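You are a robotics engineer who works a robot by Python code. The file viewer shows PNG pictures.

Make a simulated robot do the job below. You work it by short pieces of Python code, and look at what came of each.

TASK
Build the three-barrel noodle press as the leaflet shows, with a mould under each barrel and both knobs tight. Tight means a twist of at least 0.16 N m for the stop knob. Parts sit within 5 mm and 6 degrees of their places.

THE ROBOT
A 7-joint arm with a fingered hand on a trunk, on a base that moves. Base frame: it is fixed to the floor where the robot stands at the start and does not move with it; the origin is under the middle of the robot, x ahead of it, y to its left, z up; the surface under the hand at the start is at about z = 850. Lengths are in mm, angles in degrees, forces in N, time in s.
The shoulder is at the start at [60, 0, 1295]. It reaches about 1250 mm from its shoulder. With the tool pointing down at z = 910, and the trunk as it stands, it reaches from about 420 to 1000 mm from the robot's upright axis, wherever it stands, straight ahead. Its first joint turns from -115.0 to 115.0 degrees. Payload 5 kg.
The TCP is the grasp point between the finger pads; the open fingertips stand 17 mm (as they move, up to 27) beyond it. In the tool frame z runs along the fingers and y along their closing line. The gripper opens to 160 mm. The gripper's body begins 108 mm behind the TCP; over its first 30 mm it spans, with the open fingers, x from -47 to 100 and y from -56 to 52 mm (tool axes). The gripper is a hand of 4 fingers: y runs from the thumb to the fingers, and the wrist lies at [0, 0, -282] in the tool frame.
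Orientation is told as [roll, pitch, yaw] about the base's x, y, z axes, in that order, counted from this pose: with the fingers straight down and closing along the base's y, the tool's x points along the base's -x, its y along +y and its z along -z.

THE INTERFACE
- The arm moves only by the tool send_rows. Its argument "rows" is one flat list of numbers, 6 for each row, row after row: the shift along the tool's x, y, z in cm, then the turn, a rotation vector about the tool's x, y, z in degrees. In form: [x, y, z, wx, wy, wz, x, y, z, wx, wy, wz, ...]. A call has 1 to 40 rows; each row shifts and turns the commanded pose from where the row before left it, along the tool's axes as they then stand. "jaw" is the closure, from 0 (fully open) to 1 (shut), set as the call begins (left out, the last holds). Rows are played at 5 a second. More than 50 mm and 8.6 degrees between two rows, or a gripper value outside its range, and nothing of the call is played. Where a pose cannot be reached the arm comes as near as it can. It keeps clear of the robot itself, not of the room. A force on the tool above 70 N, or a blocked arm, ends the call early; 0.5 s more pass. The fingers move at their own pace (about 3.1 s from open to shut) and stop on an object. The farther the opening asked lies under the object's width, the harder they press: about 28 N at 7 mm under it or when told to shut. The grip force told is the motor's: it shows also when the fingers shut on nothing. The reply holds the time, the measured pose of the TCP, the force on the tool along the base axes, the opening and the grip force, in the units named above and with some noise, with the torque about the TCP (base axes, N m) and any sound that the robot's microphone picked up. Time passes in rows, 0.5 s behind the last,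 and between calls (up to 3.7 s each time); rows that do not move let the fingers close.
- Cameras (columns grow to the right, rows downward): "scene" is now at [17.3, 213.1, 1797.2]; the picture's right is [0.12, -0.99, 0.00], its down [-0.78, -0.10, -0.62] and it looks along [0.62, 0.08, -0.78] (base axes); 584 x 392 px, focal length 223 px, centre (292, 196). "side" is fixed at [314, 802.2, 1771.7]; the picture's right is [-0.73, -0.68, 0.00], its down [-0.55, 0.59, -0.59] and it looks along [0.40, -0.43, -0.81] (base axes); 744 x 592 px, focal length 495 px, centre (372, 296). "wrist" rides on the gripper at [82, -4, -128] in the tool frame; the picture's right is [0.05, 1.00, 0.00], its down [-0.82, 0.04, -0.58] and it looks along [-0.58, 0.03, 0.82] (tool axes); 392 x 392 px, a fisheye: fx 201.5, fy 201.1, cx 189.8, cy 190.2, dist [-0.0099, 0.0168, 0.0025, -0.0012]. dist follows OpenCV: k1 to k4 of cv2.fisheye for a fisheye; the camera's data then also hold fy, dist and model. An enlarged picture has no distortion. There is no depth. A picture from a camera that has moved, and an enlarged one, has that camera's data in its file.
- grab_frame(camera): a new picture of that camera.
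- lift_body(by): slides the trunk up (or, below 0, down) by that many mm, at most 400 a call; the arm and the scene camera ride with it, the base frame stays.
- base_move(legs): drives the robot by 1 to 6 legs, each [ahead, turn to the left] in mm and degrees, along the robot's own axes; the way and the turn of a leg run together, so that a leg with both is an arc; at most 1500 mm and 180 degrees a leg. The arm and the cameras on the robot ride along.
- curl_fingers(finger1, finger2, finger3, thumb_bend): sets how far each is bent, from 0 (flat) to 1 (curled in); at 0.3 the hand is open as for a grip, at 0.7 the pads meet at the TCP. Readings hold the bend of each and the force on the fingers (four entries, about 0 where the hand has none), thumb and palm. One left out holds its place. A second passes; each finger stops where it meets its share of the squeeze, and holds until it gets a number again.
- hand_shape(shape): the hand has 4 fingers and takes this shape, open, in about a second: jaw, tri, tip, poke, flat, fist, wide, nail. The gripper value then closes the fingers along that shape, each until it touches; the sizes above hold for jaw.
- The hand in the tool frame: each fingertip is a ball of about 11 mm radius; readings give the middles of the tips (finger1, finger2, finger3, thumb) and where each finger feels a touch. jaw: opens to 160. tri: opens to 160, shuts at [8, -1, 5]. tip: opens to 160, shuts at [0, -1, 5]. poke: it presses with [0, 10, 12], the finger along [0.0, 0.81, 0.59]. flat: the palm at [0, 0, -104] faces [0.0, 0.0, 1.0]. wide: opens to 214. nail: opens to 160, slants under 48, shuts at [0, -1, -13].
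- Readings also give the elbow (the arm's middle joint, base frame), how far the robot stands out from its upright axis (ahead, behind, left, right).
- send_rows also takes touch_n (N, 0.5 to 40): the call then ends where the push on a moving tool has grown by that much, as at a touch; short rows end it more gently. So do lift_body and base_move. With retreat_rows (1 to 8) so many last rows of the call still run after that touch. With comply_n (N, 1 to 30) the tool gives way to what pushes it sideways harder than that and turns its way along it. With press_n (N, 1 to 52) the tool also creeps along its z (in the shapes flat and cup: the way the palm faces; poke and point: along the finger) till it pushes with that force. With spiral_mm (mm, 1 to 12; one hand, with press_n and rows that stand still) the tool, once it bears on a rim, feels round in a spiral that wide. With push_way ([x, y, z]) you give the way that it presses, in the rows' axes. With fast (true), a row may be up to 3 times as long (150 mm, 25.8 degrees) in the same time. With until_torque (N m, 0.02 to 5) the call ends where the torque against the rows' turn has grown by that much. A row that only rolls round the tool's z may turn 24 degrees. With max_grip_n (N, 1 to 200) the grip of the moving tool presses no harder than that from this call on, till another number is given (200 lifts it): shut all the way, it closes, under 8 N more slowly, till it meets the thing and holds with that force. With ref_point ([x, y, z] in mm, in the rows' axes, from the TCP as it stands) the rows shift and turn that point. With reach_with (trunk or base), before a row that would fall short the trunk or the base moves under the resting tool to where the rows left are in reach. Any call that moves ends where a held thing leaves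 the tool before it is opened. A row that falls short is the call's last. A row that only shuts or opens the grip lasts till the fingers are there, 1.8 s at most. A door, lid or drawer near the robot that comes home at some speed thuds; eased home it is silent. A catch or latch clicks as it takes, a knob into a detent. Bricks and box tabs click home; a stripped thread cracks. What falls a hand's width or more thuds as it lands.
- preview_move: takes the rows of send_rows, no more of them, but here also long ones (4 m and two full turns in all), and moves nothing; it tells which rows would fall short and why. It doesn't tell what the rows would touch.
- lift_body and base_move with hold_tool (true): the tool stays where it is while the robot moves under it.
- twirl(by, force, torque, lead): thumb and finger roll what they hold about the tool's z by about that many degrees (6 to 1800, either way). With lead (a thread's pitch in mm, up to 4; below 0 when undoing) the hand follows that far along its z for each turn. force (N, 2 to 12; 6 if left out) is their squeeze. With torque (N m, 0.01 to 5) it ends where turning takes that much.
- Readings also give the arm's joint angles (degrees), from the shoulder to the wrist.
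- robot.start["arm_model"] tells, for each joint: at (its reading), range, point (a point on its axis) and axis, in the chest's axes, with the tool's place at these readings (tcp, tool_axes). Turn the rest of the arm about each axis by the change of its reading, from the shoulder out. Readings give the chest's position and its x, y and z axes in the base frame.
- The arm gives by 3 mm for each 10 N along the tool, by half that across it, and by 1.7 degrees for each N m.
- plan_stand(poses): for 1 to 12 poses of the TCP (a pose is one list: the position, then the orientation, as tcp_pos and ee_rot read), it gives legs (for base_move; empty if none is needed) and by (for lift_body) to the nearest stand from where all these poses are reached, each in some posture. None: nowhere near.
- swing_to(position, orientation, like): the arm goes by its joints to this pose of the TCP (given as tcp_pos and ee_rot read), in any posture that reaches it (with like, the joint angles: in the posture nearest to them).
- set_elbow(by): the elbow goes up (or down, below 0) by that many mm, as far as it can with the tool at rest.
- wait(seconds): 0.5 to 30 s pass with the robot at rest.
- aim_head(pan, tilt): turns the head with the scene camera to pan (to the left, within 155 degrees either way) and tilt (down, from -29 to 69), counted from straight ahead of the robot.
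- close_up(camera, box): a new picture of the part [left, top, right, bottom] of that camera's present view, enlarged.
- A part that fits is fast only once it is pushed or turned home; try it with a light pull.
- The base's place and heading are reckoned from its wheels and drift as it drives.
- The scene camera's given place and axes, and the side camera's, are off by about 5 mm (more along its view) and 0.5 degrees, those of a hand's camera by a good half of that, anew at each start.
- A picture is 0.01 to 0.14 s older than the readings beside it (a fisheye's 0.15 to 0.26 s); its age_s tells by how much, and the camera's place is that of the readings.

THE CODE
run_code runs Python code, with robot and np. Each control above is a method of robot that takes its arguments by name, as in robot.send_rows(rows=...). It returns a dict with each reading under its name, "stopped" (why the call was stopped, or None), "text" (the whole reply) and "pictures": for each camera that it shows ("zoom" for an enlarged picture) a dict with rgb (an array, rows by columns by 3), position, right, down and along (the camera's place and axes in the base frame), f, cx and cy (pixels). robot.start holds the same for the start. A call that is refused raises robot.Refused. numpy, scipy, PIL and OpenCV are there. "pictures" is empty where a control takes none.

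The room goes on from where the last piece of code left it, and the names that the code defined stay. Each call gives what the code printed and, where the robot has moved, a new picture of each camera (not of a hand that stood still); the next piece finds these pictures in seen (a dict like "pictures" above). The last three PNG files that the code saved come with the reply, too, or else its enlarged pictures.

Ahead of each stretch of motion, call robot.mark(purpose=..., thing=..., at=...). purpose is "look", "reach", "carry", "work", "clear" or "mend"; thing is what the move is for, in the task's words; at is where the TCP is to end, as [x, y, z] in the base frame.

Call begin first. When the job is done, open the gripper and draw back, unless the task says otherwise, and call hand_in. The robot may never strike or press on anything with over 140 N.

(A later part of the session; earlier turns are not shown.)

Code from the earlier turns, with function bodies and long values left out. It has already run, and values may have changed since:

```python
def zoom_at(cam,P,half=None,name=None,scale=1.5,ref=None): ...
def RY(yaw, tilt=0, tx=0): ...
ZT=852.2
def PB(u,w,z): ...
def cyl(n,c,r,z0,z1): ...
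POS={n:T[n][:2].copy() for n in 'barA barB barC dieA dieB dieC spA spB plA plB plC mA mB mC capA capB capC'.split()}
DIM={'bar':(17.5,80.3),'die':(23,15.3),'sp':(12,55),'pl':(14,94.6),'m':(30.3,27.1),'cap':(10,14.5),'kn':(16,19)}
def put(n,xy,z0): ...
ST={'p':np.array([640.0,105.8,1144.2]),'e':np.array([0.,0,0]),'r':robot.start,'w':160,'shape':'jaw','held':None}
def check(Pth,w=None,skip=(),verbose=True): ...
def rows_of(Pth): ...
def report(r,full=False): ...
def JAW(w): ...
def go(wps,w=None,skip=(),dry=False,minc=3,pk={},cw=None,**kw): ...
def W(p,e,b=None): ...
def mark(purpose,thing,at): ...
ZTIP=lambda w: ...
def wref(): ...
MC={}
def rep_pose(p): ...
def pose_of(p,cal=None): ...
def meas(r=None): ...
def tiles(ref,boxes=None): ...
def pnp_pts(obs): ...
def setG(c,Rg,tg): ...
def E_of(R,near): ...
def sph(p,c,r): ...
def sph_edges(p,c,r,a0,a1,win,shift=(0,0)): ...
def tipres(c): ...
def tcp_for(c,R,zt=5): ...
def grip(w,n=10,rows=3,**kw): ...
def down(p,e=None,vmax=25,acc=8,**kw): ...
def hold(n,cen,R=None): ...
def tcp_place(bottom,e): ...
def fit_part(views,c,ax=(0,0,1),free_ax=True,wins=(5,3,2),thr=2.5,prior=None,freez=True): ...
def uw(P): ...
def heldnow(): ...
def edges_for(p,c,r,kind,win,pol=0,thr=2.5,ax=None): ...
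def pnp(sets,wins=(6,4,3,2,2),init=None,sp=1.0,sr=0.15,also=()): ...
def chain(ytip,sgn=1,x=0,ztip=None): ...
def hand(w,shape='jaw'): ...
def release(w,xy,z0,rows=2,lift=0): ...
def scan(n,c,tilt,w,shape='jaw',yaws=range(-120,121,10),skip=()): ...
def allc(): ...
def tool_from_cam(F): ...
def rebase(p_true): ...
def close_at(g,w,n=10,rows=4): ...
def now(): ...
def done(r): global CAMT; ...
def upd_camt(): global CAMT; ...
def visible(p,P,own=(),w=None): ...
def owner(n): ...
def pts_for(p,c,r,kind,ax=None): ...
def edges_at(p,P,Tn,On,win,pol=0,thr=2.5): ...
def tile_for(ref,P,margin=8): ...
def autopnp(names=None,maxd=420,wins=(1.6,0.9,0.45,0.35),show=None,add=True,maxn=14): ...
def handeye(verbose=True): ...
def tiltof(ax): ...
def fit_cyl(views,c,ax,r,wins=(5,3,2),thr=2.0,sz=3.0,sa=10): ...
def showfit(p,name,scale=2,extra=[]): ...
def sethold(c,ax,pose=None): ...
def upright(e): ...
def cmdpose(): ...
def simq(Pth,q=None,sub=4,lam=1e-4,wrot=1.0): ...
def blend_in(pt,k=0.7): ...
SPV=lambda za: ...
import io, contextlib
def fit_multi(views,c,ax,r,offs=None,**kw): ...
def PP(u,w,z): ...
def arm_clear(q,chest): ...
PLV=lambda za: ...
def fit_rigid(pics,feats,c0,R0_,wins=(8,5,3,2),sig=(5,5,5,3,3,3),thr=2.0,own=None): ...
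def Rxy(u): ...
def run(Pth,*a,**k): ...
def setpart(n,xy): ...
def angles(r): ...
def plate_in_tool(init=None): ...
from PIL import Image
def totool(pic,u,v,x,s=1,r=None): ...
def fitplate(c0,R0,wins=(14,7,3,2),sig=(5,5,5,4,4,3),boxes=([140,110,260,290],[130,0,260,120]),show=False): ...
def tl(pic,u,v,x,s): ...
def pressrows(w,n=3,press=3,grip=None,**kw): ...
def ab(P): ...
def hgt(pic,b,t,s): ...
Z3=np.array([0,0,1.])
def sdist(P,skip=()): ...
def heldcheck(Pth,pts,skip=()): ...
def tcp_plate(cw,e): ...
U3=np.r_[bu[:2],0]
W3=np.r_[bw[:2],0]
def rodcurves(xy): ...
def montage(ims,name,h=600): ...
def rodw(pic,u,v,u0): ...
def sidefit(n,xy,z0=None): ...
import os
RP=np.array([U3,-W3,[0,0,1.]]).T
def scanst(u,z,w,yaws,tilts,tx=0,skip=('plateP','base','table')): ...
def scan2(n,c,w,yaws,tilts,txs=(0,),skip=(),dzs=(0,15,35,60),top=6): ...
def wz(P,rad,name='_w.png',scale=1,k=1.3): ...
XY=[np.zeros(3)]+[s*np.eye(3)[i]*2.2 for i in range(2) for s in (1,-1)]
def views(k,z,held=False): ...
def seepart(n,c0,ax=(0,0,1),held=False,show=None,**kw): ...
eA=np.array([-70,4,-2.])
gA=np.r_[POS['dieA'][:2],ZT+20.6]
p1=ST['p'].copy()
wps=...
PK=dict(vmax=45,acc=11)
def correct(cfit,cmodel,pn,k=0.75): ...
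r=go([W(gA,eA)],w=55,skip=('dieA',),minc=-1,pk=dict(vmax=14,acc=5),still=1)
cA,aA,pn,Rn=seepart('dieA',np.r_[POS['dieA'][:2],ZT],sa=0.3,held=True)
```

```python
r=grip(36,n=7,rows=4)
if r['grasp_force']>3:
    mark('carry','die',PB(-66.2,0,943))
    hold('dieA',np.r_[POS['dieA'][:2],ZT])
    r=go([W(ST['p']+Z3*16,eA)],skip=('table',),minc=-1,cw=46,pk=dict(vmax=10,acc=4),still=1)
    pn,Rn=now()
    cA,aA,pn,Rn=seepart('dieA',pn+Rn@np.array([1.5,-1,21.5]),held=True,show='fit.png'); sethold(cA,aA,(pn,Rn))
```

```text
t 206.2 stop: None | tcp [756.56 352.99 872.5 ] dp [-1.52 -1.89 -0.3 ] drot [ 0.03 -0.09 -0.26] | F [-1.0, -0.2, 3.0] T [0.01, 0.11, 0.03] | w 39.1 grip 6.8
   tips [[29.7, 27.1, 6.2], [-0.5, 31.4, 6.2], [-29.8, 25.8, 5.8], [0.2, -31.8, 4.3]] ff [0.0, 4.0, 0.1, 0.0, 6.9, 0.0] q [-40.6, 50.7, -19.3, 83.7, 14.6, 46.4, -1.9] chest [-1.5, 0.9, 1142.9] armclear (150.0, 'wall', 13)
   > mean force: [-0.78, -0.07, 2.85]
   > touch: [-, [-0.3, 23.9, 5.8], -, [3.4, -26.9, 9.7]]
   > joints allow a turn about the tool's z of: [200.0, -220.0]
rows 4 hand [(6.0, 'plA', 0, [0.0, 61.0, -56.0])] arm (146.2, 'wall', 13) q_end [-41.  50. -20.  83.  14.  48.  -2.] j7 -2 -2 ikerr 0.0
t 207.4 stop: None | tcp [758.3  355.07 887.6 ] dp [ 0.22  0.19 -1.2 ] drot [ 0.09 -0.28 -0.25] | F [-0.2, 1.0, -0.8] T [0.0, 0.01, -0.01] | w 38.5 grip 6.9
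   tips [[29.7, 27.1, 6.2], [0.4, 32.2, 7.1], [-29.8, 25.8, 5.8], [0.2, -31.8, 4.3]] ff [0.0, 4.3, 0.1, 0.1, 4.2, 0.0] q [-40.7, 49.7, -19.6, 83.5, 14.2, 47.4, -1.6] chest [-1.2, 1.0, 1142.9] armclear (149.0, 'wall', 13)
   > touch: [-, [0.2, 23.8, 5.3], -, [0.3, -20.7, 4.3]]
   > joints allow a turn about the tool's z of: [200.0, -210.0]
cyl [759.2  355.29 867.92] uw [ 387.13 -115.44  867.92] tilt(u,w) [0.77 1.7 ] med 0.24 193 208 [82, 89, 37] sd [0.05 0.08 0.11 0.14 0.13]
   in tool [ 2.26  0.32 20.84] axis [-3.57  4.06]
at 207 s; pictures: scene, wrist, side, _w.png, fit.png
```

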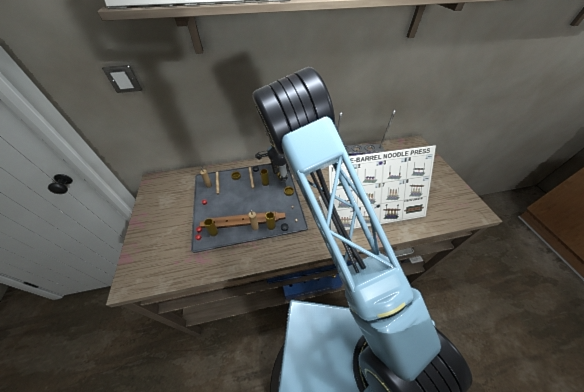

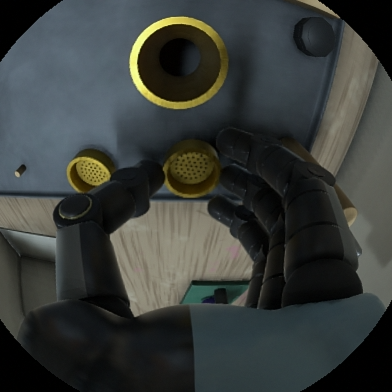

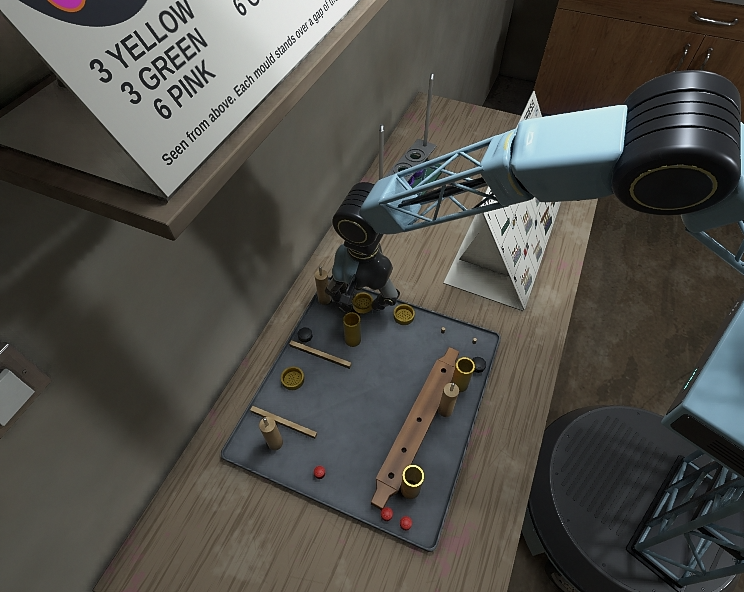

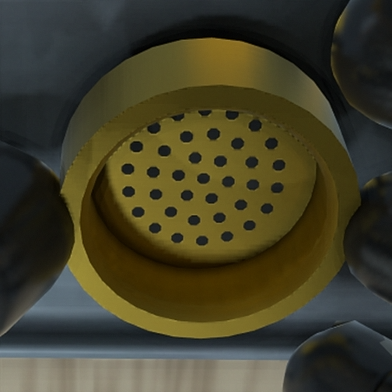

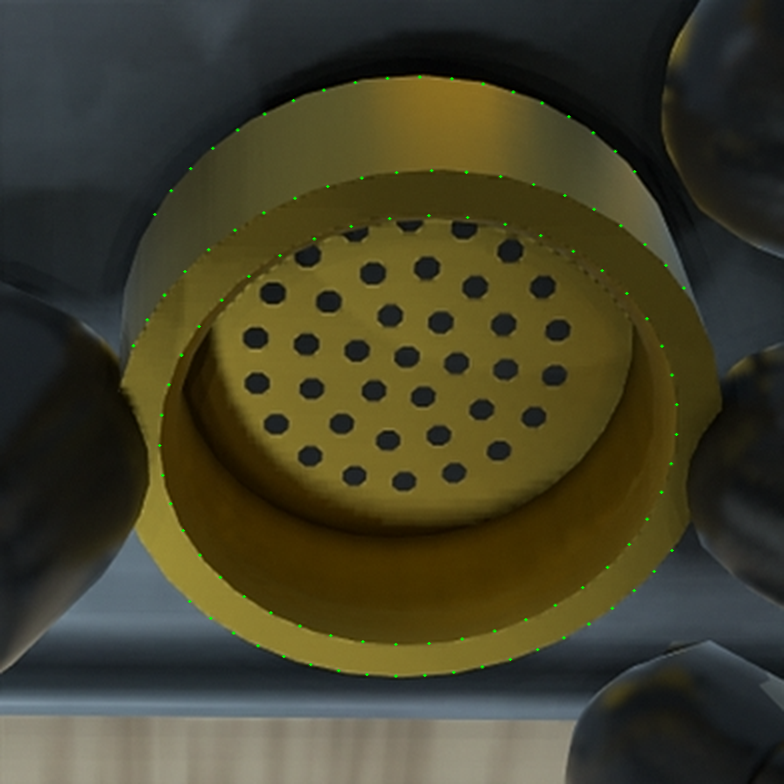

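```python
for nm,u in (('ringR',-66.2),('ringM',0),('ringL',66.2)): cyl(nm,PB(u,0,0)[:2],27.5,921.2,925.4)
print(upright(np.array([-72,4,-2.])))
eS=np.array([-72,4.3,-3.4]); hv=tcp_place(PB(-66.2,0,925.4+9),eS)
p1=ST['p'].copy()
wps=[W(p1+Z3*75-W3*6,ST['e'],35),W(PB(270,-128,990),(-72,4,-3),70),W(PB(-58,-115,985),eS,60),W(hv+Z3*14-W3*10,eS,12),W(hv,eS)]
r=go(wps,cw=44,pk=PK,still=3)
```

```text
[-72.14   3.57  -4.07]
rows 18 hand [(5.7, 'rodR', 17, [-38.0, -0.0, -120.0]), (6.4, 'plA', 0, [0.0, 61.0, -56.0]), (14.0, 'leafback', 11, [0.0, -65.0, -57.0]), (33.8, 'plApin', 3, [30.0, 52.0, -26.0])] arm (80.3, 'rodR', 11) q_end [ -6.  58. -20.  56.  16.  63. -30.] j7 -32 -1 ikerr 0.0002
t 211.7 stop: None | tcp [959.07 -67.3  955.15] dp [-2.62 -0.37 -0.15] drot [-0.17 -0.47  0.17] | F [0.6, -0.2, -1.0] T [0.0, 0.03, -0.03] | w 37.8 grip 6.5
   tips [[30.8, 26.4, 5.6], [0.4, 32.2, 7.1], [-29.8, 25.8, 5.8], [0.2, -31.8, 4.3]] ff [0.0, 4.6, 0.0, 0.0, 4.5, 0.0] q [-5.4, 57.7, -19.5, 57.4, 15.6, 61.8, -29.7] chest [-1.2, 0.8, 1143.3] armclear (82.1, 'rodR', 11)
   > mean force: [0.27, 0.09, -0.95]
   > touch: [-, [-1.0, 24.1, 5.6], -, [0.4, -21.0, 3.8]]
   > joints allow a turn about the tool's z of: [220.0, -160.0]
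at 212 s; pictures: scene, wrist, side
```

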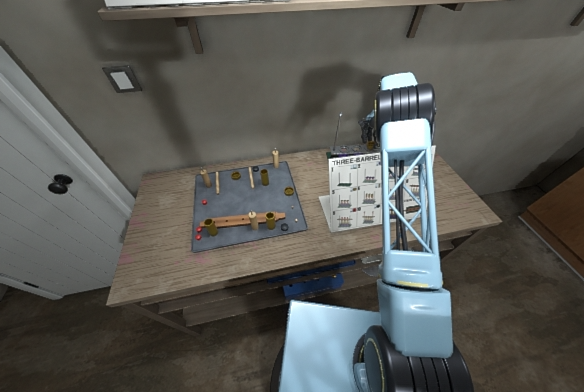

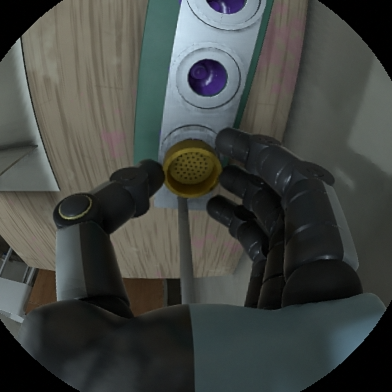

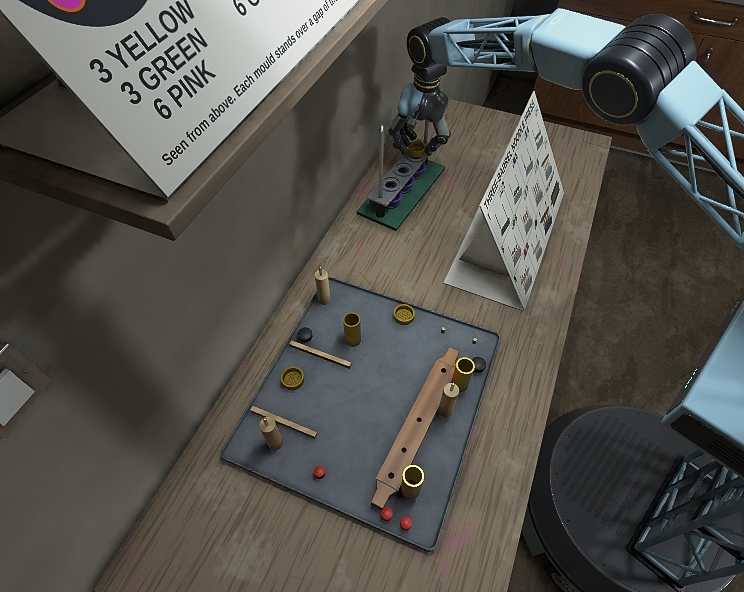

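```python
def seeplate(spec,show=None):
    feats=[];pics=[]
    for u,items in spec:
        z=wz(PB(u,0,923),29); idx=[]
        for dz,r_,kind in items: idx.append(len(feats)); feats.append((np.array([u,0,dz]),r_,kind))
        pics.append((z,idx))
    best=None
    for d in [np.zeros(3)]+[s*np.eye(3)[i]*2.0 for i in range(3) for s in (1,-1)]:
        b=io.StringIO()
        with contextlib.redirect_stdout(b): res=fit_rigid(pics,feats,PB(0,0,921.2)+d,RP,wins=(8,5,3,2),sig=(5,5,5,.15,.15,.4))
        t=b.getvalue(); n=int(t.split('med ')[1].split()[1])
        if best is None or n>best[0]: best=(n,res,t,ST['fitpts'])
    print(best[2],end=''); ST['fitpts']=best[3]
    if show:
        ims=[]
        for z,_ in pics: showfit(z,'_t.png',scale=1.5); ims.append(Image.open('_t.png').copy())
        os.remove('_t.png'); montage(ims,show,588)
    return best[1]
HOLE=(0,15.05,'all'); RING=(4.2,23.85,'all'); RNEAR=(4.2,23.85,[(-45,45)])
cp,Rp=seeplate([(0,[HOLE,RING]),(-66.2,[RNEAR])],show='fp.png')
pn,Rn=now()
cA,aA,pn,Rn=seepart('dieA',pn+Rn@ST['hb'],Rn@ST['hax'],held=True); sethold(cA,aA,(pn,Rn))
seat=cp+Rp@np.array([-66.2,0,0]); d=seat-cA; print('seat-die u,w,z',d@U3,d@W3,d[2])
zs1=zoom_at('side',PB(-66.2,0,932),half=22,name='sl.png',scale=1)
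cS,aS=fit_multi([(zs1,'c',15.3,23.04,[(-60,60),(120,240)]),(zs1,'c',15.3,19.6,'all'),(zs1,'c',0.3,23,[(-50,50)])],cA,aA,23,sz=0.01,offs=XY)
```

```text
rigid [950.18   1.27 920.4 ] adj [ 0.46  2.2  -0.8  -0.07  0.05  0.31] yaw 101.85 pitch,roll [-0.05  0.07] med 0.23 203 211 sd [0.04 0.03 0.13 0.14 0.15 0.08]
cyl [962.88 -66.97 933.96] uw [-67.34  -0.31 933.96] tilt(u,w) [ 1.52 -0.09] med 0.19 207 208 [82, 89, 37] sd [0.05 0.08 0.11 0.14 0.12]
   in tool [ 2.04  0.23 20.93] axis [-2.95  3.91]
seat-die u,w,z 3.209985582465635 1.558786710249754 -13.488734658357771
cyl [963.61 -68.98 933.96] uw [-69.45   0.   933.96] tilt(u,w) [ 1.7  -0.31] med 0.27 163 195 [75, 86, 34] sd [0.04 0.04 0.01 0.1  0.08]
at 212 s; pictures: fp.png, _w.png, sl.png
```

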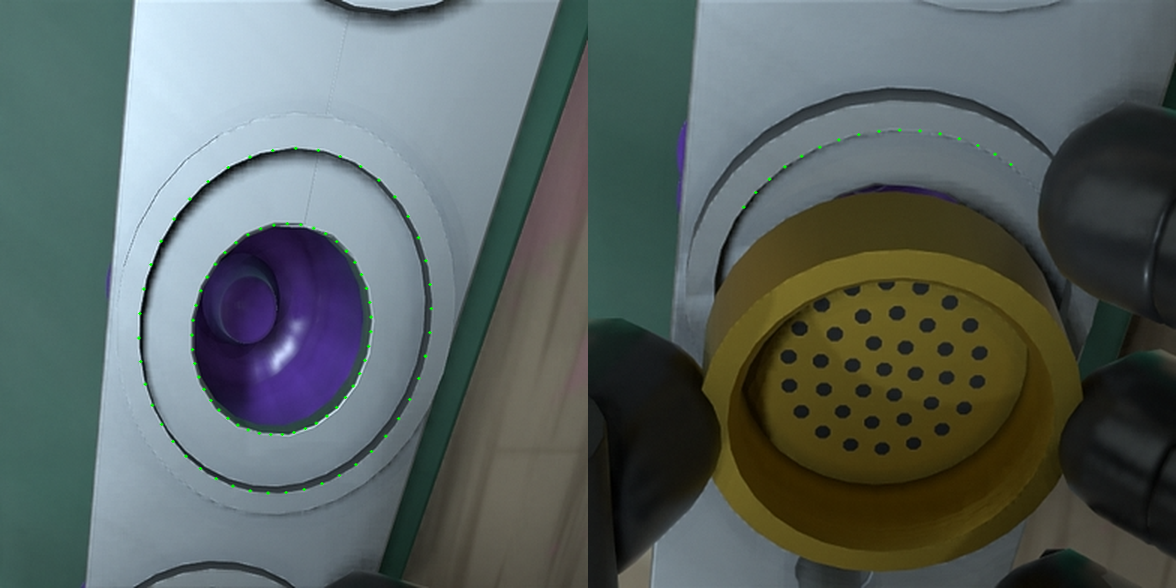

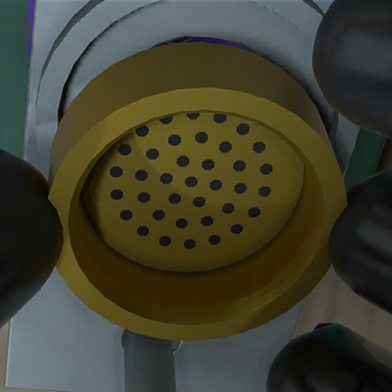

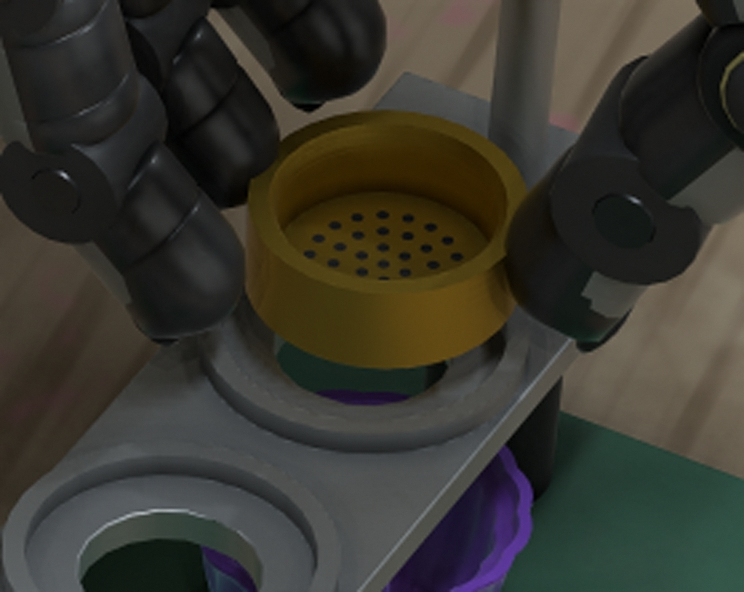

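```python
def seat_down(d,lead=5,extra=0.5,touch=2.5,skip=('plateP','ringR','ringM','ringL'),e=None,cw=44,minc=-3):
    p1=ST['p'].copy(); e=ST['e'] if e is None else e; q=p1+np.r_[d[:2],0]
    return go([W(q-Z3*lead,e,1),W(q+Z3*(d[2]-extra),e)],cw=cw,pk=dict(vmax=4,acc=2),skip=skip,minc=minc,touch_n=touch,still=1)
r=seat_down(d,lead=3)
cp,Rp=seeplate([(0,[HOLE,RING]),(-66.2,[RNEAR])])
pn,Rn=now()
cA,aA,pn,Rn=seepart('dieA',pn+Rn@ST['hb'],Rn@ST['hax'],held=True)
seat=cp+Rp@np.array([-66.2,0,0]); d=seat-cA; print('seat-die u,w,z',d@U3,d@W3,d[2])
zs1=zoom_at('side',PB(-66.2,0,928),half=22,name='sl.png',scale=1)
```

```text
rows 6 hand [(5.9, 'rodR', 0, [-38.0, -0.0, -120.0])] arm (69.0, 'rodR', 11) q_end [ -6.  59. -19.  57.  16.  62. -29.] j7 -29 -29 ikerr 0.0
t 213.8 stop: stopped in row 7: the force on the tool changed by as much as was asked; the commanded pose now lies on the row's line, as far along as the tool got | tcp [961.25 -64.2  943.05] dp [-1.   -0.37 -0.15] drot [-0.17 -0.47  0.17] | F [-0.3, 0.5, -1.2] T [-0.04, 0.03, 0.01] | w 37.8 grip 7.3
   tips [[30.8, 26.4, 5.6], [0.4, 32.2, 7.1], [-29.8, 25.8, 5.8], [0.2, -31.8, 4.3]] ff [0.0, 4.6, 0.0, 0.0, 4.8, 0.1] q [-6.1, 58.5, -20.5, 57.5, 16.8, 61.1, -30.1] chest [-0.2, -1.5, 1143.3] armclear (72.5, 'rodR', 11)
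   > touch: [-, [-0.7, 24.0, 6.7], -, [0.8, -20.7, 3.3]]
   > joints allow a turn about the tool's z of: [220.0, -160.0]
   > stopped in row 7: the force on the tool changed by as much as was asked; the commanded pose now lies on the row's line, as far along as the tool got
rigid [949.43   1.8  920.2 ] adj [-0.29  2.73 -1.   -0.14  0.07  0.26] yaw 101.79 pitch,roll [-0.13  0.09] med 0.29 201 211 sd [0.04 0.03 0.13 0.14 0.15 0.09]
cyl [963.45 -62.73 921.04] uw [-63.3    1.1  921.04] tilt(u,w) [ 0.23 -0.02] med 0.25 177 200 [82, 89, 29] sd [0.07 0.13 0.16 0.15 0.16]
   in tool [ 2.02  0.26 21.44] axis [-4.36  3.84]
seat-die u,w,z -0.17248351322543695 -0.5378954238319783 -0.6941071347258685
at 214 s; pictures: scene, wrist, side, _w.png, sl.png
```

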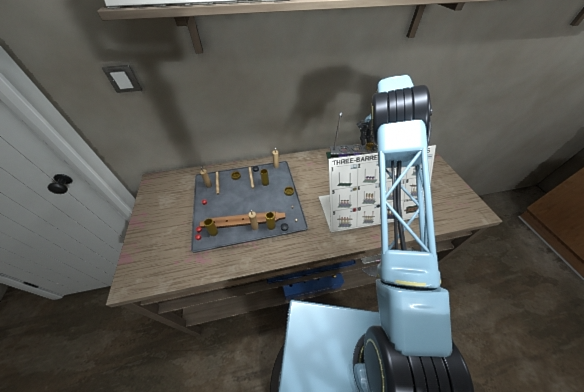

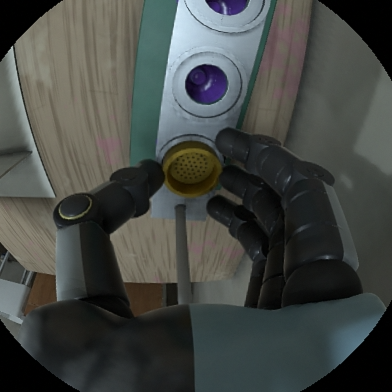

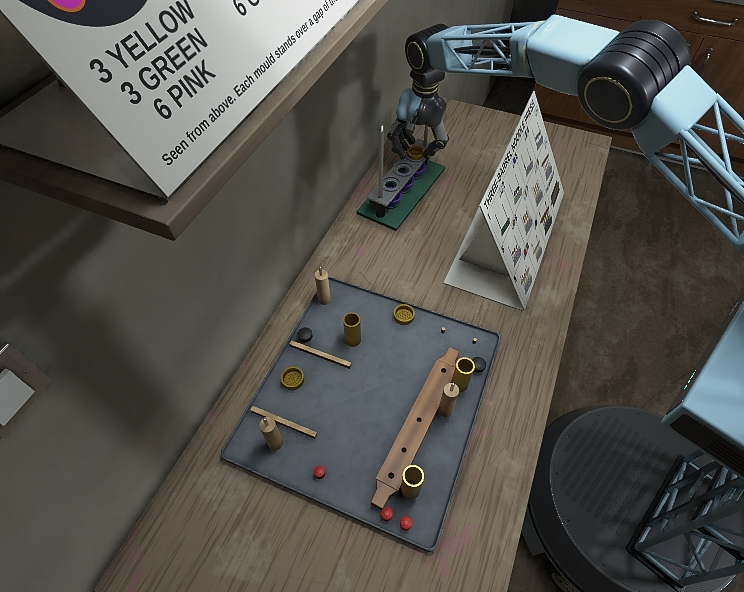

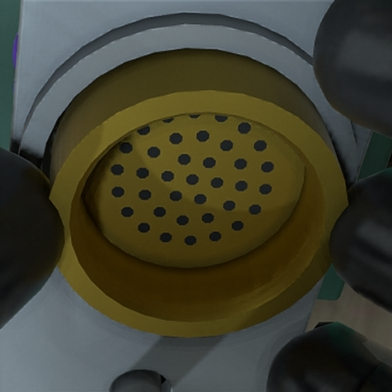

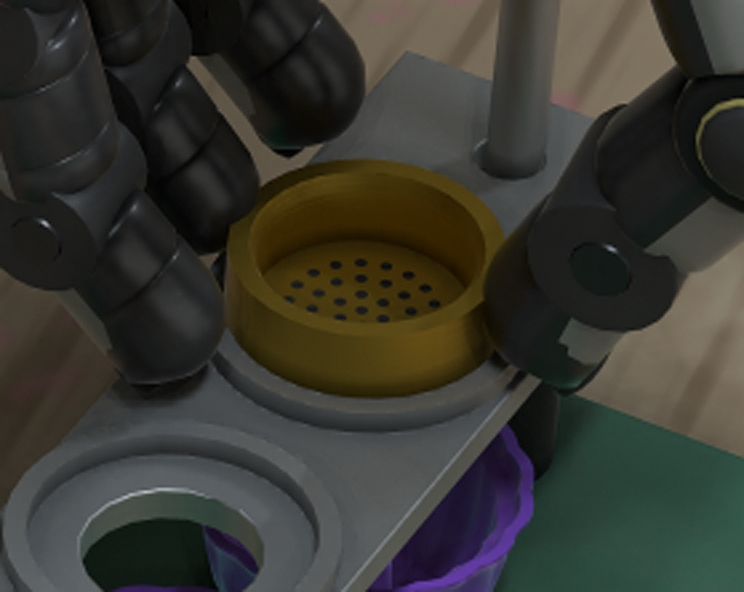

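```python
def drop_mc(n):
    for k in [k for k in MC if k.split('.')[0]==n]: MC.pop(k)
def letgo(w,xy,z0,what):
    n=ST['hn']; drop_mc(n); put(n,xy,z0); ST['held']=None
    mark('clear',what,ST['p']+Z3*40)
    r=run([np.r_[ST['p'],ST['e']]],w=w,quiet=True); print('opened',r['gripper_width'],r['finger forces']); return r
def gpose(n,e,h):
    g=np.r_[POS[n][:2],ZT+h]; g[:2]-=(RY(*e)@np.array([0,-0.5,5]))[:2]; return g
r=letgo(58,PB(-66.2,0.8,0)[:2],921.2,'die')
eC=np.array([44,0,-1.]); gC=gpose('dieC',eC,20.3)
p1=ST['p'].copy()
wps=[W(p1+Z3*38+U3*2,ST['e'],18),W(PB(-55,-115,990),(-73,4,-2),60),W(PB(270,-128,1010),(-62,2,-1),80),W(gC+Z3*125-W3*25-U3*30,(30,0,-1),70),W(gC+Z3*30,eC)]
mark('reach','die',gC+Z3*30)
r=go(wps,w=58,skip=('dieA',),pk=PK,still=2,minc=4)
if r: cC,aC,pn,Rn=seepart('dieC',np.r_[POS['dieC'][:2],ZT],sa=0.3)
```

```text
opened 58.3 [0.1, 0.1, 0.0, 0.1, 0.1, 0.1]
rows 28 hand [(6.7, 'ringR', 0, [0.0, -42.0, 4.0]), (8.6, 'rodR', 0, [-38.0, -0.0, -120.0]), (14.0, 'leafback', 5, [0.0, -66.0, -57.0]), (22.5, 'dieC', 27, [0.0, -42.0, 4.0])] arm (63.0, 'wall', 11) q_end [-37.  62.   7.  52.  -6.  65. -91.] j7 -91 -21 ikerr 0.0001
t 221.2 stop: None | tcp [739.71 579.52 898.45] dp [-3.41 -1.97 -4.05] drot [-0.17 -0.36  0.22] | F [-0.6, -0.3, 0.4] T [0.01, 0.01, -0.04] | w 58.9 grip 0.1
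   tips [[29.6, 39.0, 6.0], [0.6, 40.6, 5.8], [-30.3, 39.7, 6.4], [0.3, -42.8, 4.1]] ff [0.0, 0.1, 0.1, 0.0, 0.0, 0.0] q [-37.0, 61.6, 7.3, 54.5, -6.7, 64.1, -90.9] chest [-0.8, 0.1, 1142.5] armclear (69.1, 'wall', 11)
   > mean force: [0.66, 0.43, -0.29]
   > joints allow a turn about the tool's z of: [290.0, -90.0]
cyl [740.52 580.53 853.14] uw [611.55 -88.71 853.14] tilt(u,w) [0.11 0.3 ] med 0.25 210 217 [90, 90, 37] sd [0.05 0.06 0.11 0.14 0.13]
   in tool [-1.89  0.54 46.47] axis [-0.4  0.5]
at 221 s; pictures: scene, wrist, side, _w.png
```

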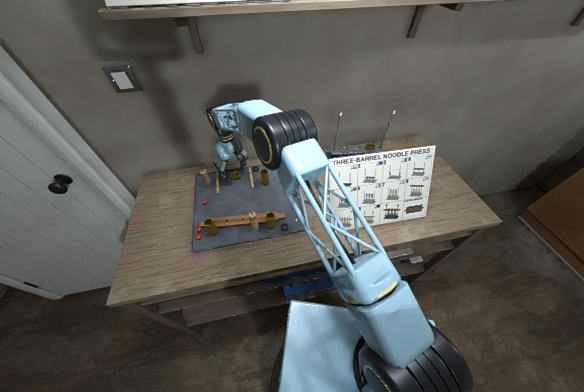

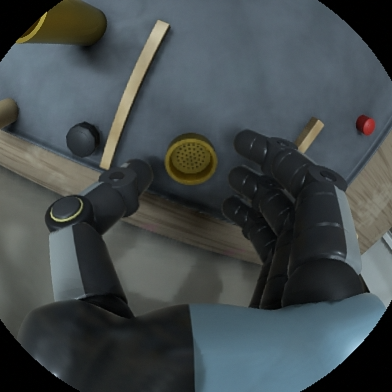

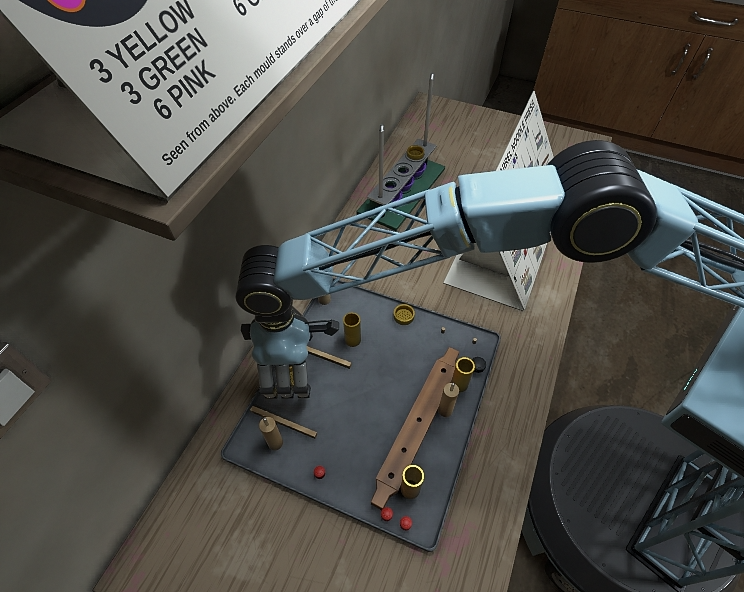

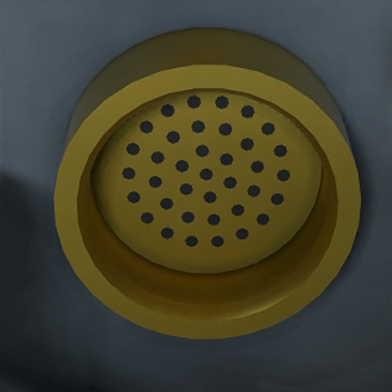

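```python
def pick_die(n,e,g,cfit,pn,wopen=56,k=0.8):
    correct(cfit,np.r_[POS[n][:2],ZT],pn,k)
    mark('reach','die',g)
    r=go([W(g,e)],w=wopen,skip=(n,),minc=-1.5,pk=dict(vmax=14,acc=5),still=1)
    if r is None: return
    c_,a_,pn,Rn=seepart(n,np.r_[POS[n][:2],ZT],sa=0.3,held=True)
    pt=correct(c_,np.r_[POS[n][:2],ZT],pn,1.0); d=g-pt
    if np.abs(d).max()>3.5: print('off',d); return
    touching=max(r['finger forces'])>1
    if touching: d[2]=0
    r=run([np.r_[ST['p']+d*0.8,e]]*4,w=36,max_grip_n=7)
    if r['grasp_force']<3: return
    mark('carry','die',g+Z3*16); hold(n,np.r_[POS[n][:2],ZT])
    return r
r=pick_die('dieC',eC,gC,cC,pn)
if r:
    pn,Rn=now(); cC,aC,pn,Rn=seepart('dieC',np.r_[POS['dieC'][:2],ZT],held=True); sethold(cC,aC,(pn,Rn))
```

```text
true-cmd [-0.43 -2.39 -3.85]
rows 5 hand [(1.5, 'table', 4, [6.0, 37.0, 18.0]), (25.4, 'stick1', 0, [0.0, -41.0, 4.0])] arm (62.9, 'wall', 11) q_end [-37.  64.   7.  53.  -6.  63. -91.] j7 -91 -91 ikerr 0.0
t 222.5 stop: None | tcp [741.26 582.84 871.25] dp [-1.86  1.35 -1.25] drot [-0.24 -0.57  0.22] | F [-0.7, 0.5, 1.7] T [-0.03, -0.02, 0.01] | w 56.4 grip 0.1
   tips [[29.6, 39.0, 6.0], [0.5, 39.1, 6.1], [-30.3, 39.7, 6.4], [-0.2, -40.8, 4.7]] ff [0.0, 0.0, 0.0, 0.0, 1.3, 0.0] q [-37.0, 63.4, 7.3, 54.2, -7.0, 62.5, -90.7] chest [-0.9, 0.1, 1142.5] armclear (67.5, 'wall', 11)
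   > touch: [-, -, -, [4.0, -46.3, 18.9]]
   > joints allow a turn about the tool's z of: [290.0, -90.0]
cyl [740.46 582.62 851.69] uw [613.61 -88.35 851.69] tilt(u,w) [0.17 0.33] med 0.25 205 209 [82, 90, 37] sd [0.06 0.06 0.11 0.13 0.13]
   in tool [-0.27  0.29 21.06] axis [-0.5   0.46]
true-cmd [ 0.39 -0.86  0.75]
t 223.9 stop: None | tcp [740.56 583.14 872.25] dp [-2.63  1.82 -1.01] drot [-0.1  -0.43  0.12] | F [1.1, -0.9, 3.0] T [-0.02, -0.02, 0.0] | w 39.5 grip 7.2
   tips [[30.1, 28.3, 5.0], [-0.5, 30.8, 5.7], [-30.1, 26.4, 5.9], [-0.3, -33.3, 3.4]] ff [0.0, 5.9, 0.0, 0.1, 6.4, 0.0] q [-37.1, 63.5, 7.4, 54.0, -7.0, 62.5, -90.7] chest [-0.8, -0.0, 1142.5] armclear (67.5, 'wall', 11)
   > mean force: [0.8, -0.19, 3.04]
   > touch: [-, [1.3, 23.9, 10.4], -, [0.6, -25.5, 8.0]]
   > joints allow a turn about the tool's z of: [290.0, -90.0]
cyl [740.53 582.31 851.85] uw [613.29 -88.34 851.85] tilt(u,w) [0.56 0.15] med 0.26 204 207 [82, 88, 37] sd [0.06 0.07 0.11 0.14 0.14]
   in tool [ 0.83 -0.16 19.08] axis [-0.62  0.92]
at 224 s; pictures: scene, wrist, side, _w.png
```

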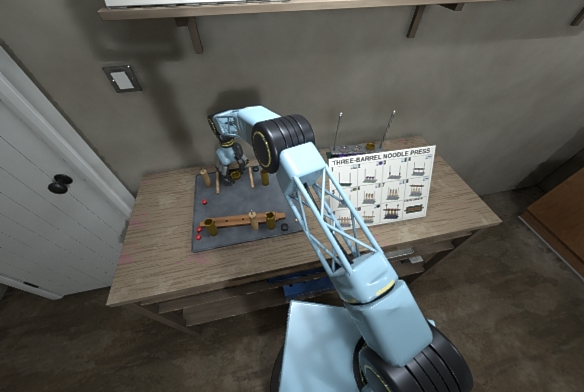

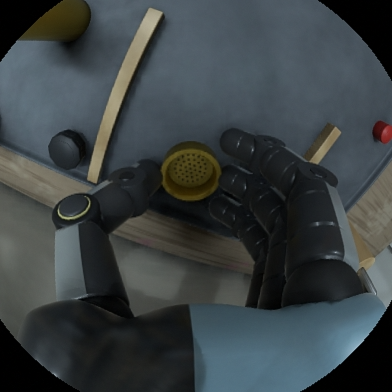

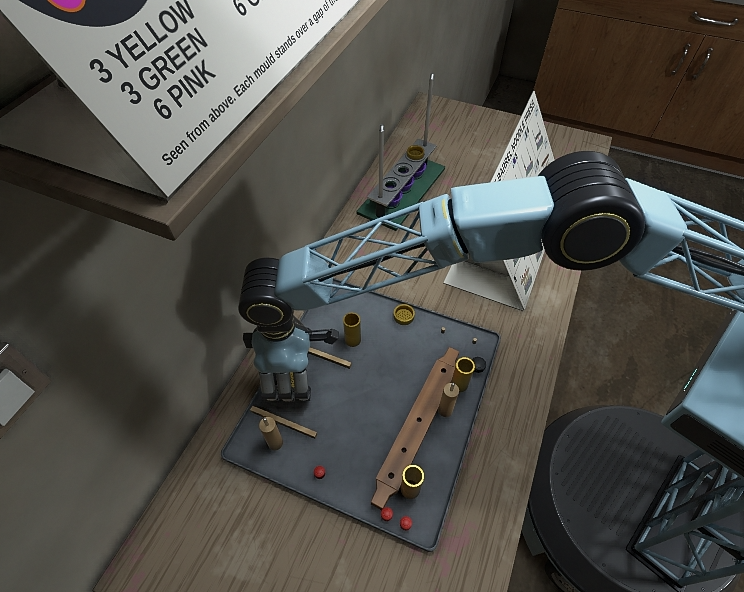

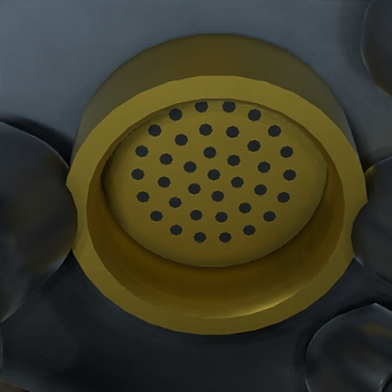

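```python
eS=upright(np.array([87,0,-1.])); print(eS); eS[0]=87; eS[2]-=0.8
hv=tcp_place(PB(0,0.8,925.4+9),eS)
p1=ST['p'].copy()
wps=[W(p1+Z3*60,ST['e'],30),W(p1+Z3*135-W3*25-U3*50,(52,0,-1),70),W(PB(270,-112,1005),(82,0,-1),70),W(PB(8,-108,990),eS,60),W(hv+Z3*20-W3*10,eS,14),W(hv,eS)]
mark('carry','die',hv)
r=go(wps,cw=42,pk=PK,still=3,skip=('table',),minc=4)
```

```text
[87.    0.62 -0.92]
rows 22 hand [(7.1, 'rodR', 21, [88.0, -4.0, -140.0]), (19.3, 'rim3', 0, [0.0, -34.0, 4.0]), (25.9, 'rodL', 14, [0.0, -65.0, -57.0]), (32.7, 'ringM', 18, [-1.0, -19.0, 12.0])] arm (62.9, 'wall', 11) q_end [   7.   61.   15.   51.  -13.   72. -171.] j7 -171 -91 ikerr 0.0001
t 229.4 stop: None | tcp [949.78   0.73 954.03] dp [-1.17  0.9   0.55] drot [-0.2  -0.38 -0.18] | F [0.3, 0.8, -1.2] T [0.0, -0.01, -0.01] | w 35.9 grip 2.8
   tips [[30.2, 25.5, 5.6], [-0.2, 32.4, 7.4], [-30.6, 24.4, 6.8], [0.0, -32.8, 3.9]] ff [0.1, 5.0, 0.0, 0.0, 4.9, 0.1] q [7.8, 60.4, 18.4, 51.4, -16.2, 71.4, -169.9] chest [0.7, 0.8, 1142.1] armclear (68.2, 'wall', 13)
   > mean force: [-0.05, -0.13, -1.62]
   > touch: [-, [-0.1, 23.1, 6.8], -, [0.4, -20.3, 4.2]]
   > joints allow a turn about the tool's z of: [360.0, -10.0]
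at 229 s; pictures: scene, wrist, side
```

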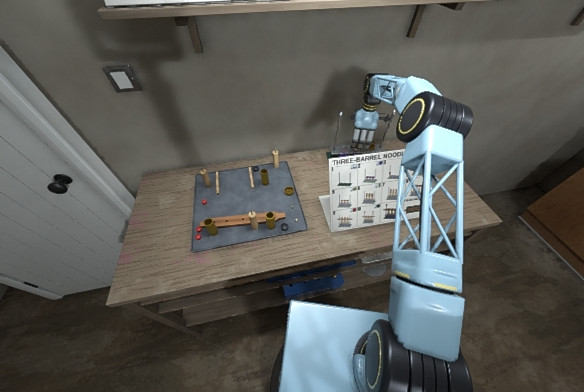

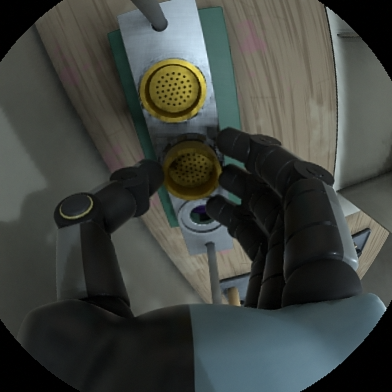

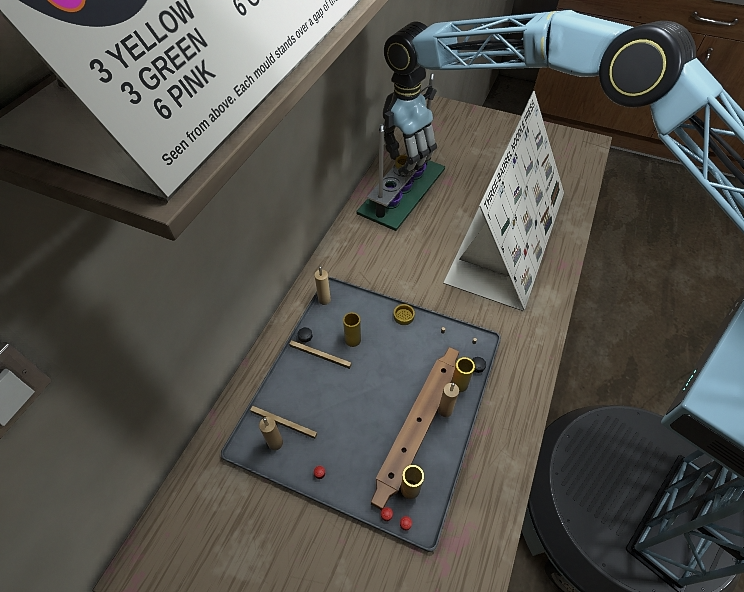

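```python
cp,Rp=seeplate([(0,[(4.2,23.85,[(-40,40)]),(0.0,27.5,[(-40,40)])]),(66.2,[(0,15.05,[(-180,-20)]),(4.2,23.85,[(-200,-50)])]),(-66.2,[(4.2,27.5,'all')])],show='fp.png')
pn,Rn=now()
cA,aA,pn,Rn=seepart('dieC',pn+Rn@ST['hb'],Rn@ST['hax'],held=True); sethold(cA,aA,(pn,Rn))
seat=cp+Rp@np.array([0,0,0]); d=seat-cA; print('seat-die u,w,z',d@U3,d@W3,d[2])
c2,a2,_,_=seepart('dieA',cp+Rp@np.array([-66.2,0,0]),sa=0.3); print('dieA-seat',(c2-cp)@U3,(c2-cp)@W3,(c2-cp)[2])
```

```text
rigid [947.4    1.95 920.75] adj [-2.32  0.88 -0.45  0.14  0.04  0.08] yaw 101.61 pitch,roll [0.14 0.01] med 0.29 140 188 sd [0.06 0.04 0.09 0.06 0.13 0.05]
cyl [948.44  -0.12 933.74] uw [  1.05  -1.09 933.74] tilt(u,w) [-1.48 -0.72] med 0.23 198 209 [82, 90, 37] sd [0.04 0.08 0.1  0.17 0.13]
   in tool [ 0.28  0.37 20.22] axis [1.02 1.71]
seat-die u,w,z 2.242045072797305 -0.6026443955139772 -12.989704522418037
cyl [961.09 -62.54 921.33] uw [-62.64  -1.18 921.33] tilt(u,w) [0.55 0.44] med 0.22 198 211 [90, 90, 31] sd [0.05 0.04 0.09 0.24 0.16]
   in tool [ 62.03 -15.97  31.59] axis [-1.24  1.1 ]
dieA-seat -65.93319686823408 0.5180564709505968 0.5776639457533292
at 229 s; pictures: fp.png, _w.png
```

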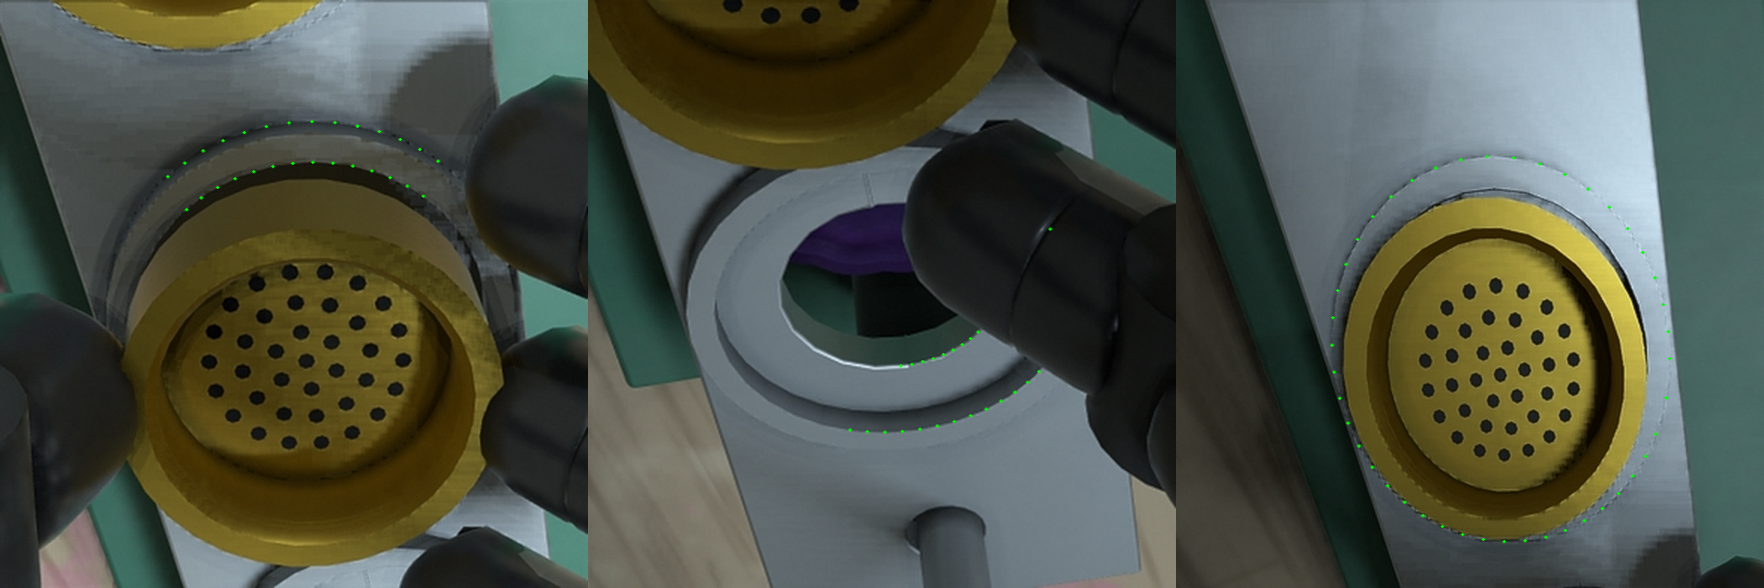

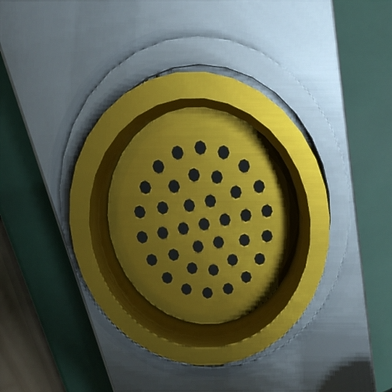

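```python
SPM=[(0,[(4.2,23.85,[(-40,40)]),(0.0,27.5,[(-40,40)])]),(66.2,[(0,15.05,[(10,220)]),(4.2,23.85,[(60,220)])]),(-66.2,[(4.2,27.5,'all')])]
cp,Rp=seeplate(SPM)
d=cp-cA; print('seat-die u,w,z',d@U3,d@W3,d[2])
eN=upright(ST['e']); eN[0]=ST['e'][0]; print(eN)
if np.linalg.norm(d[:2])<4:
    dd=d-(RY(*eN)-RY(*ST['e']))@ST['hb']
    r=seat_down(dd,lead=3,e=eN,cw=42)
    cp,Rp=seeplate(SPM)
    pn,Rn=now()
    cA,aA,pn,Rn=seepart('dieC',pn+Rn@ST['hb'],Rn@ST['hax'],held=True)
    d=cp-cA; print('seat-die u,w,z',d@U3,d@W3,d[2])
```

```text
rigid [947.25   0.78 922.67] adj [-0.47  1.71  1.47 -0.47 -0.1  -0.02] yaw 101.52 pitch,roll [-0.48 -0.01] med 0.37 217 264 sd [0.03 0.05 0.11 0.06 0.12 0.03]
seat-die u,w,z 1.1181733071287943 -0.9821879984096823 -11.07668200530918
[87.   -1.02 -1.71]
rows 5 hand [(7.6, 'rodR', 0, [88.0, -4.0, -140.0])] arm (65.4, 'wall', 13) q_end [   7.   61.   18.   52.  -17.   71. -169.] j7 -170 -169 ikerr 0.0
t 231.1 stop: stopped in row 6: the force on the tool changed by as much as was asked; the commanded pose now lies on the row's line, as far along as the tool got | tcp [949.76   2.84 945.24] dp [-1.    0.9   0.55] drot [-0.17 -0.77  0.34] | F [0.5, 0.7, 0.0] T [-0.02, 0.02, 0.01] | w 36.5 grip 3.6
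   tips [[29.9, 27.2, 6.0], [-0.4, 31.2, 7.1], [-29.4, 24.4, 6.0], [-0.1, -32.9, 4.4]] ff [0.1, 3.5, 0.0, 0.0, 3.5, 0.0] q [6.9, 60.5, 17.6, 52.1, -17.4, 70.5, -169.3] chest [0.6, 0.7, 1142.1] armclear (66.3, 'wall', 13)
   > touch: [-, [0.6, 22.2, 7.1], -, [-0.1, -22.5, 5.4]]
   > joints allow a turn about the tool's z of: [360.0, -10.0]
   > stopped in row 6: the force on the tool changed by as much as was asked; the commanded pose now lies on the row's line, as far along as the tool got
rigid [948.09   1.89 921.29] adj [-1.63  0.82  0.09  0.08  0.01  0.03] yaw 101.56 pitch,roll [ 0.08 -0.  ] med 0.3 239 267 sd [0.03 0.03 0.08 0.05 0.12 0.03]
cyl [948.66   2.39 925.01] uw [  3.46  -0.38 925.01] tilt(u,w) [-0.54 -0.17] med 0.24 200 209 [82, 90, 37] sd [0.04 0.08 0.11 0.17 0.13]
   in tool [ 0.06  0.2  20.57] axis [1.57 1.13]
seat-die u,w,z -0.3728701329884088 -0.6545459297639507 -3.717638184040652
at 231 s; pictures: scene, wrist, side, _w.png
```

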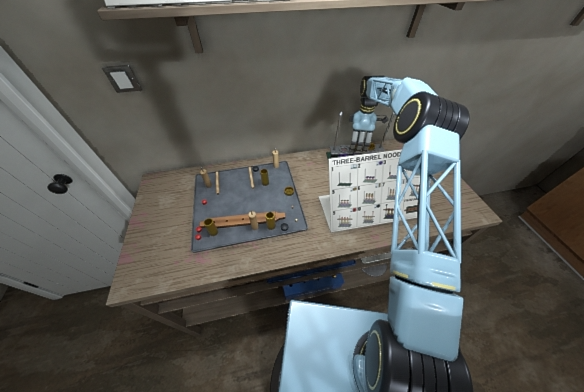

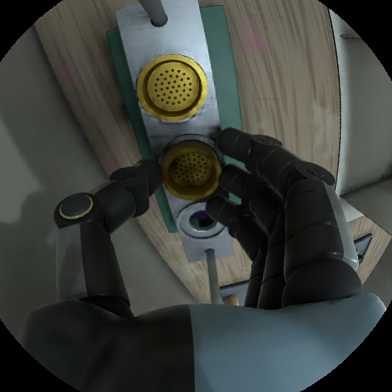

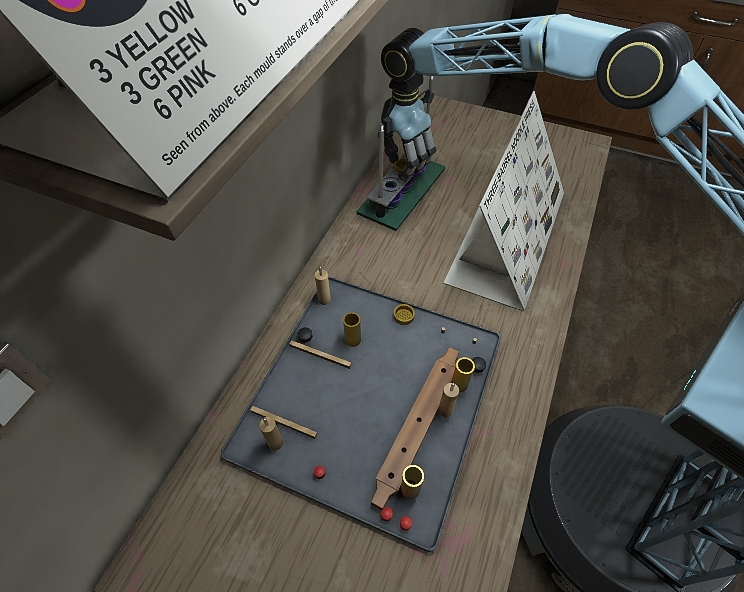

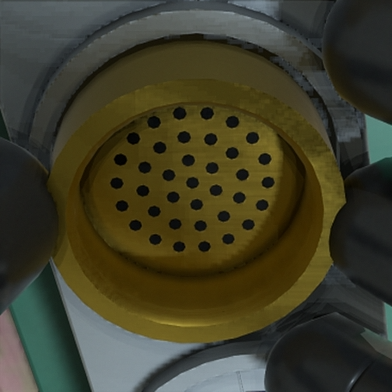

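```python
r=seat_down(d*np.array([1.15,1.15,1]),lead=0.2,cw=42)
cp,Rp=seeplate(SPM)
pn,Rn=now()
cA,aA,pn,Rn=seepart('dieC',pn+Rn@ST['hb'],Rn@ST['hax'],held=True)
d=cp-cA; print('seat-die u,w,z',d@U3,d@W3,d[2])
```

```text
rows 3 hand [(12.1, 'rodR', 0, [88.0, -4.0, -140.0])] arm (65.1, 'wall', 13) q_end [   7.   61.   18.   52.  -17.   71. -169.] j7 -169 -169 ikerr 0.0
t 232.2 stop: stopped in row 3: the force on the tool changed by as much as was asked; the commanded pose now lies on the row's line, as far along as the tool got | tcp [947.86   2.35 943.84] dp [-1.    0.9   0.55] drot [-0.07 -0.78  0.34] | F [-0.1, -0.4, -1.0] T [-0.01, 0.03, 0.0] | w 36.5 grip 6.7
   tips [[30.0, 26.0, 6.6], [-0.4, 31.2, 7.1], [-29.6, 24.3, 6.1], [0.5, -32.1, 3.7]] ff [0.0, 5.5, 0.1, 0.0, 5.5, 0.0] q [7.0, 60.4, 17.6, 52.3, -17.4, 70.4, -169.3] chest [0.7, 0.8, 1142.0] armclear (67.2, 'wall', 13)
   > touch: [-, [-0.5, 22.8, 7.2], -, [0.9, -22.1, 4.9]]
   > joints allow a turn about the tool's z of: [360.0, -10.0]
   > stopped in row 3: the force on the tool changed by as much as was asked; the commanded pose now lies on the row's line, as far along as the tool got
rigid [947.88   1.53 920.48] adj [-1.84  0.46 -0.72 -0.02 -0.03  0.12] yaw 101.65 pitch,roll [-0.03 -0.02] med 0.3 236 265 sd [0.03 0.03 0.08 0.05 0.12 0.03]
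cyl [948.03   1.19 924.11] uw [  2.42  -1.23 924.11] tilt(u,w) [-0.29 -0.87] med 0.26 173 209 [82, 90, 37] sd [0.04 0.11 0.13 0.17 0.16]
   in tool [ 0.09  0.02 20.38] axis [1.56 1.89]
seat-die u,w,z 0.3606494807787438 -0.07881844170861292 -3.6274234235969516
at 232 s; pictures: scene, wrist, side, _w.png
```

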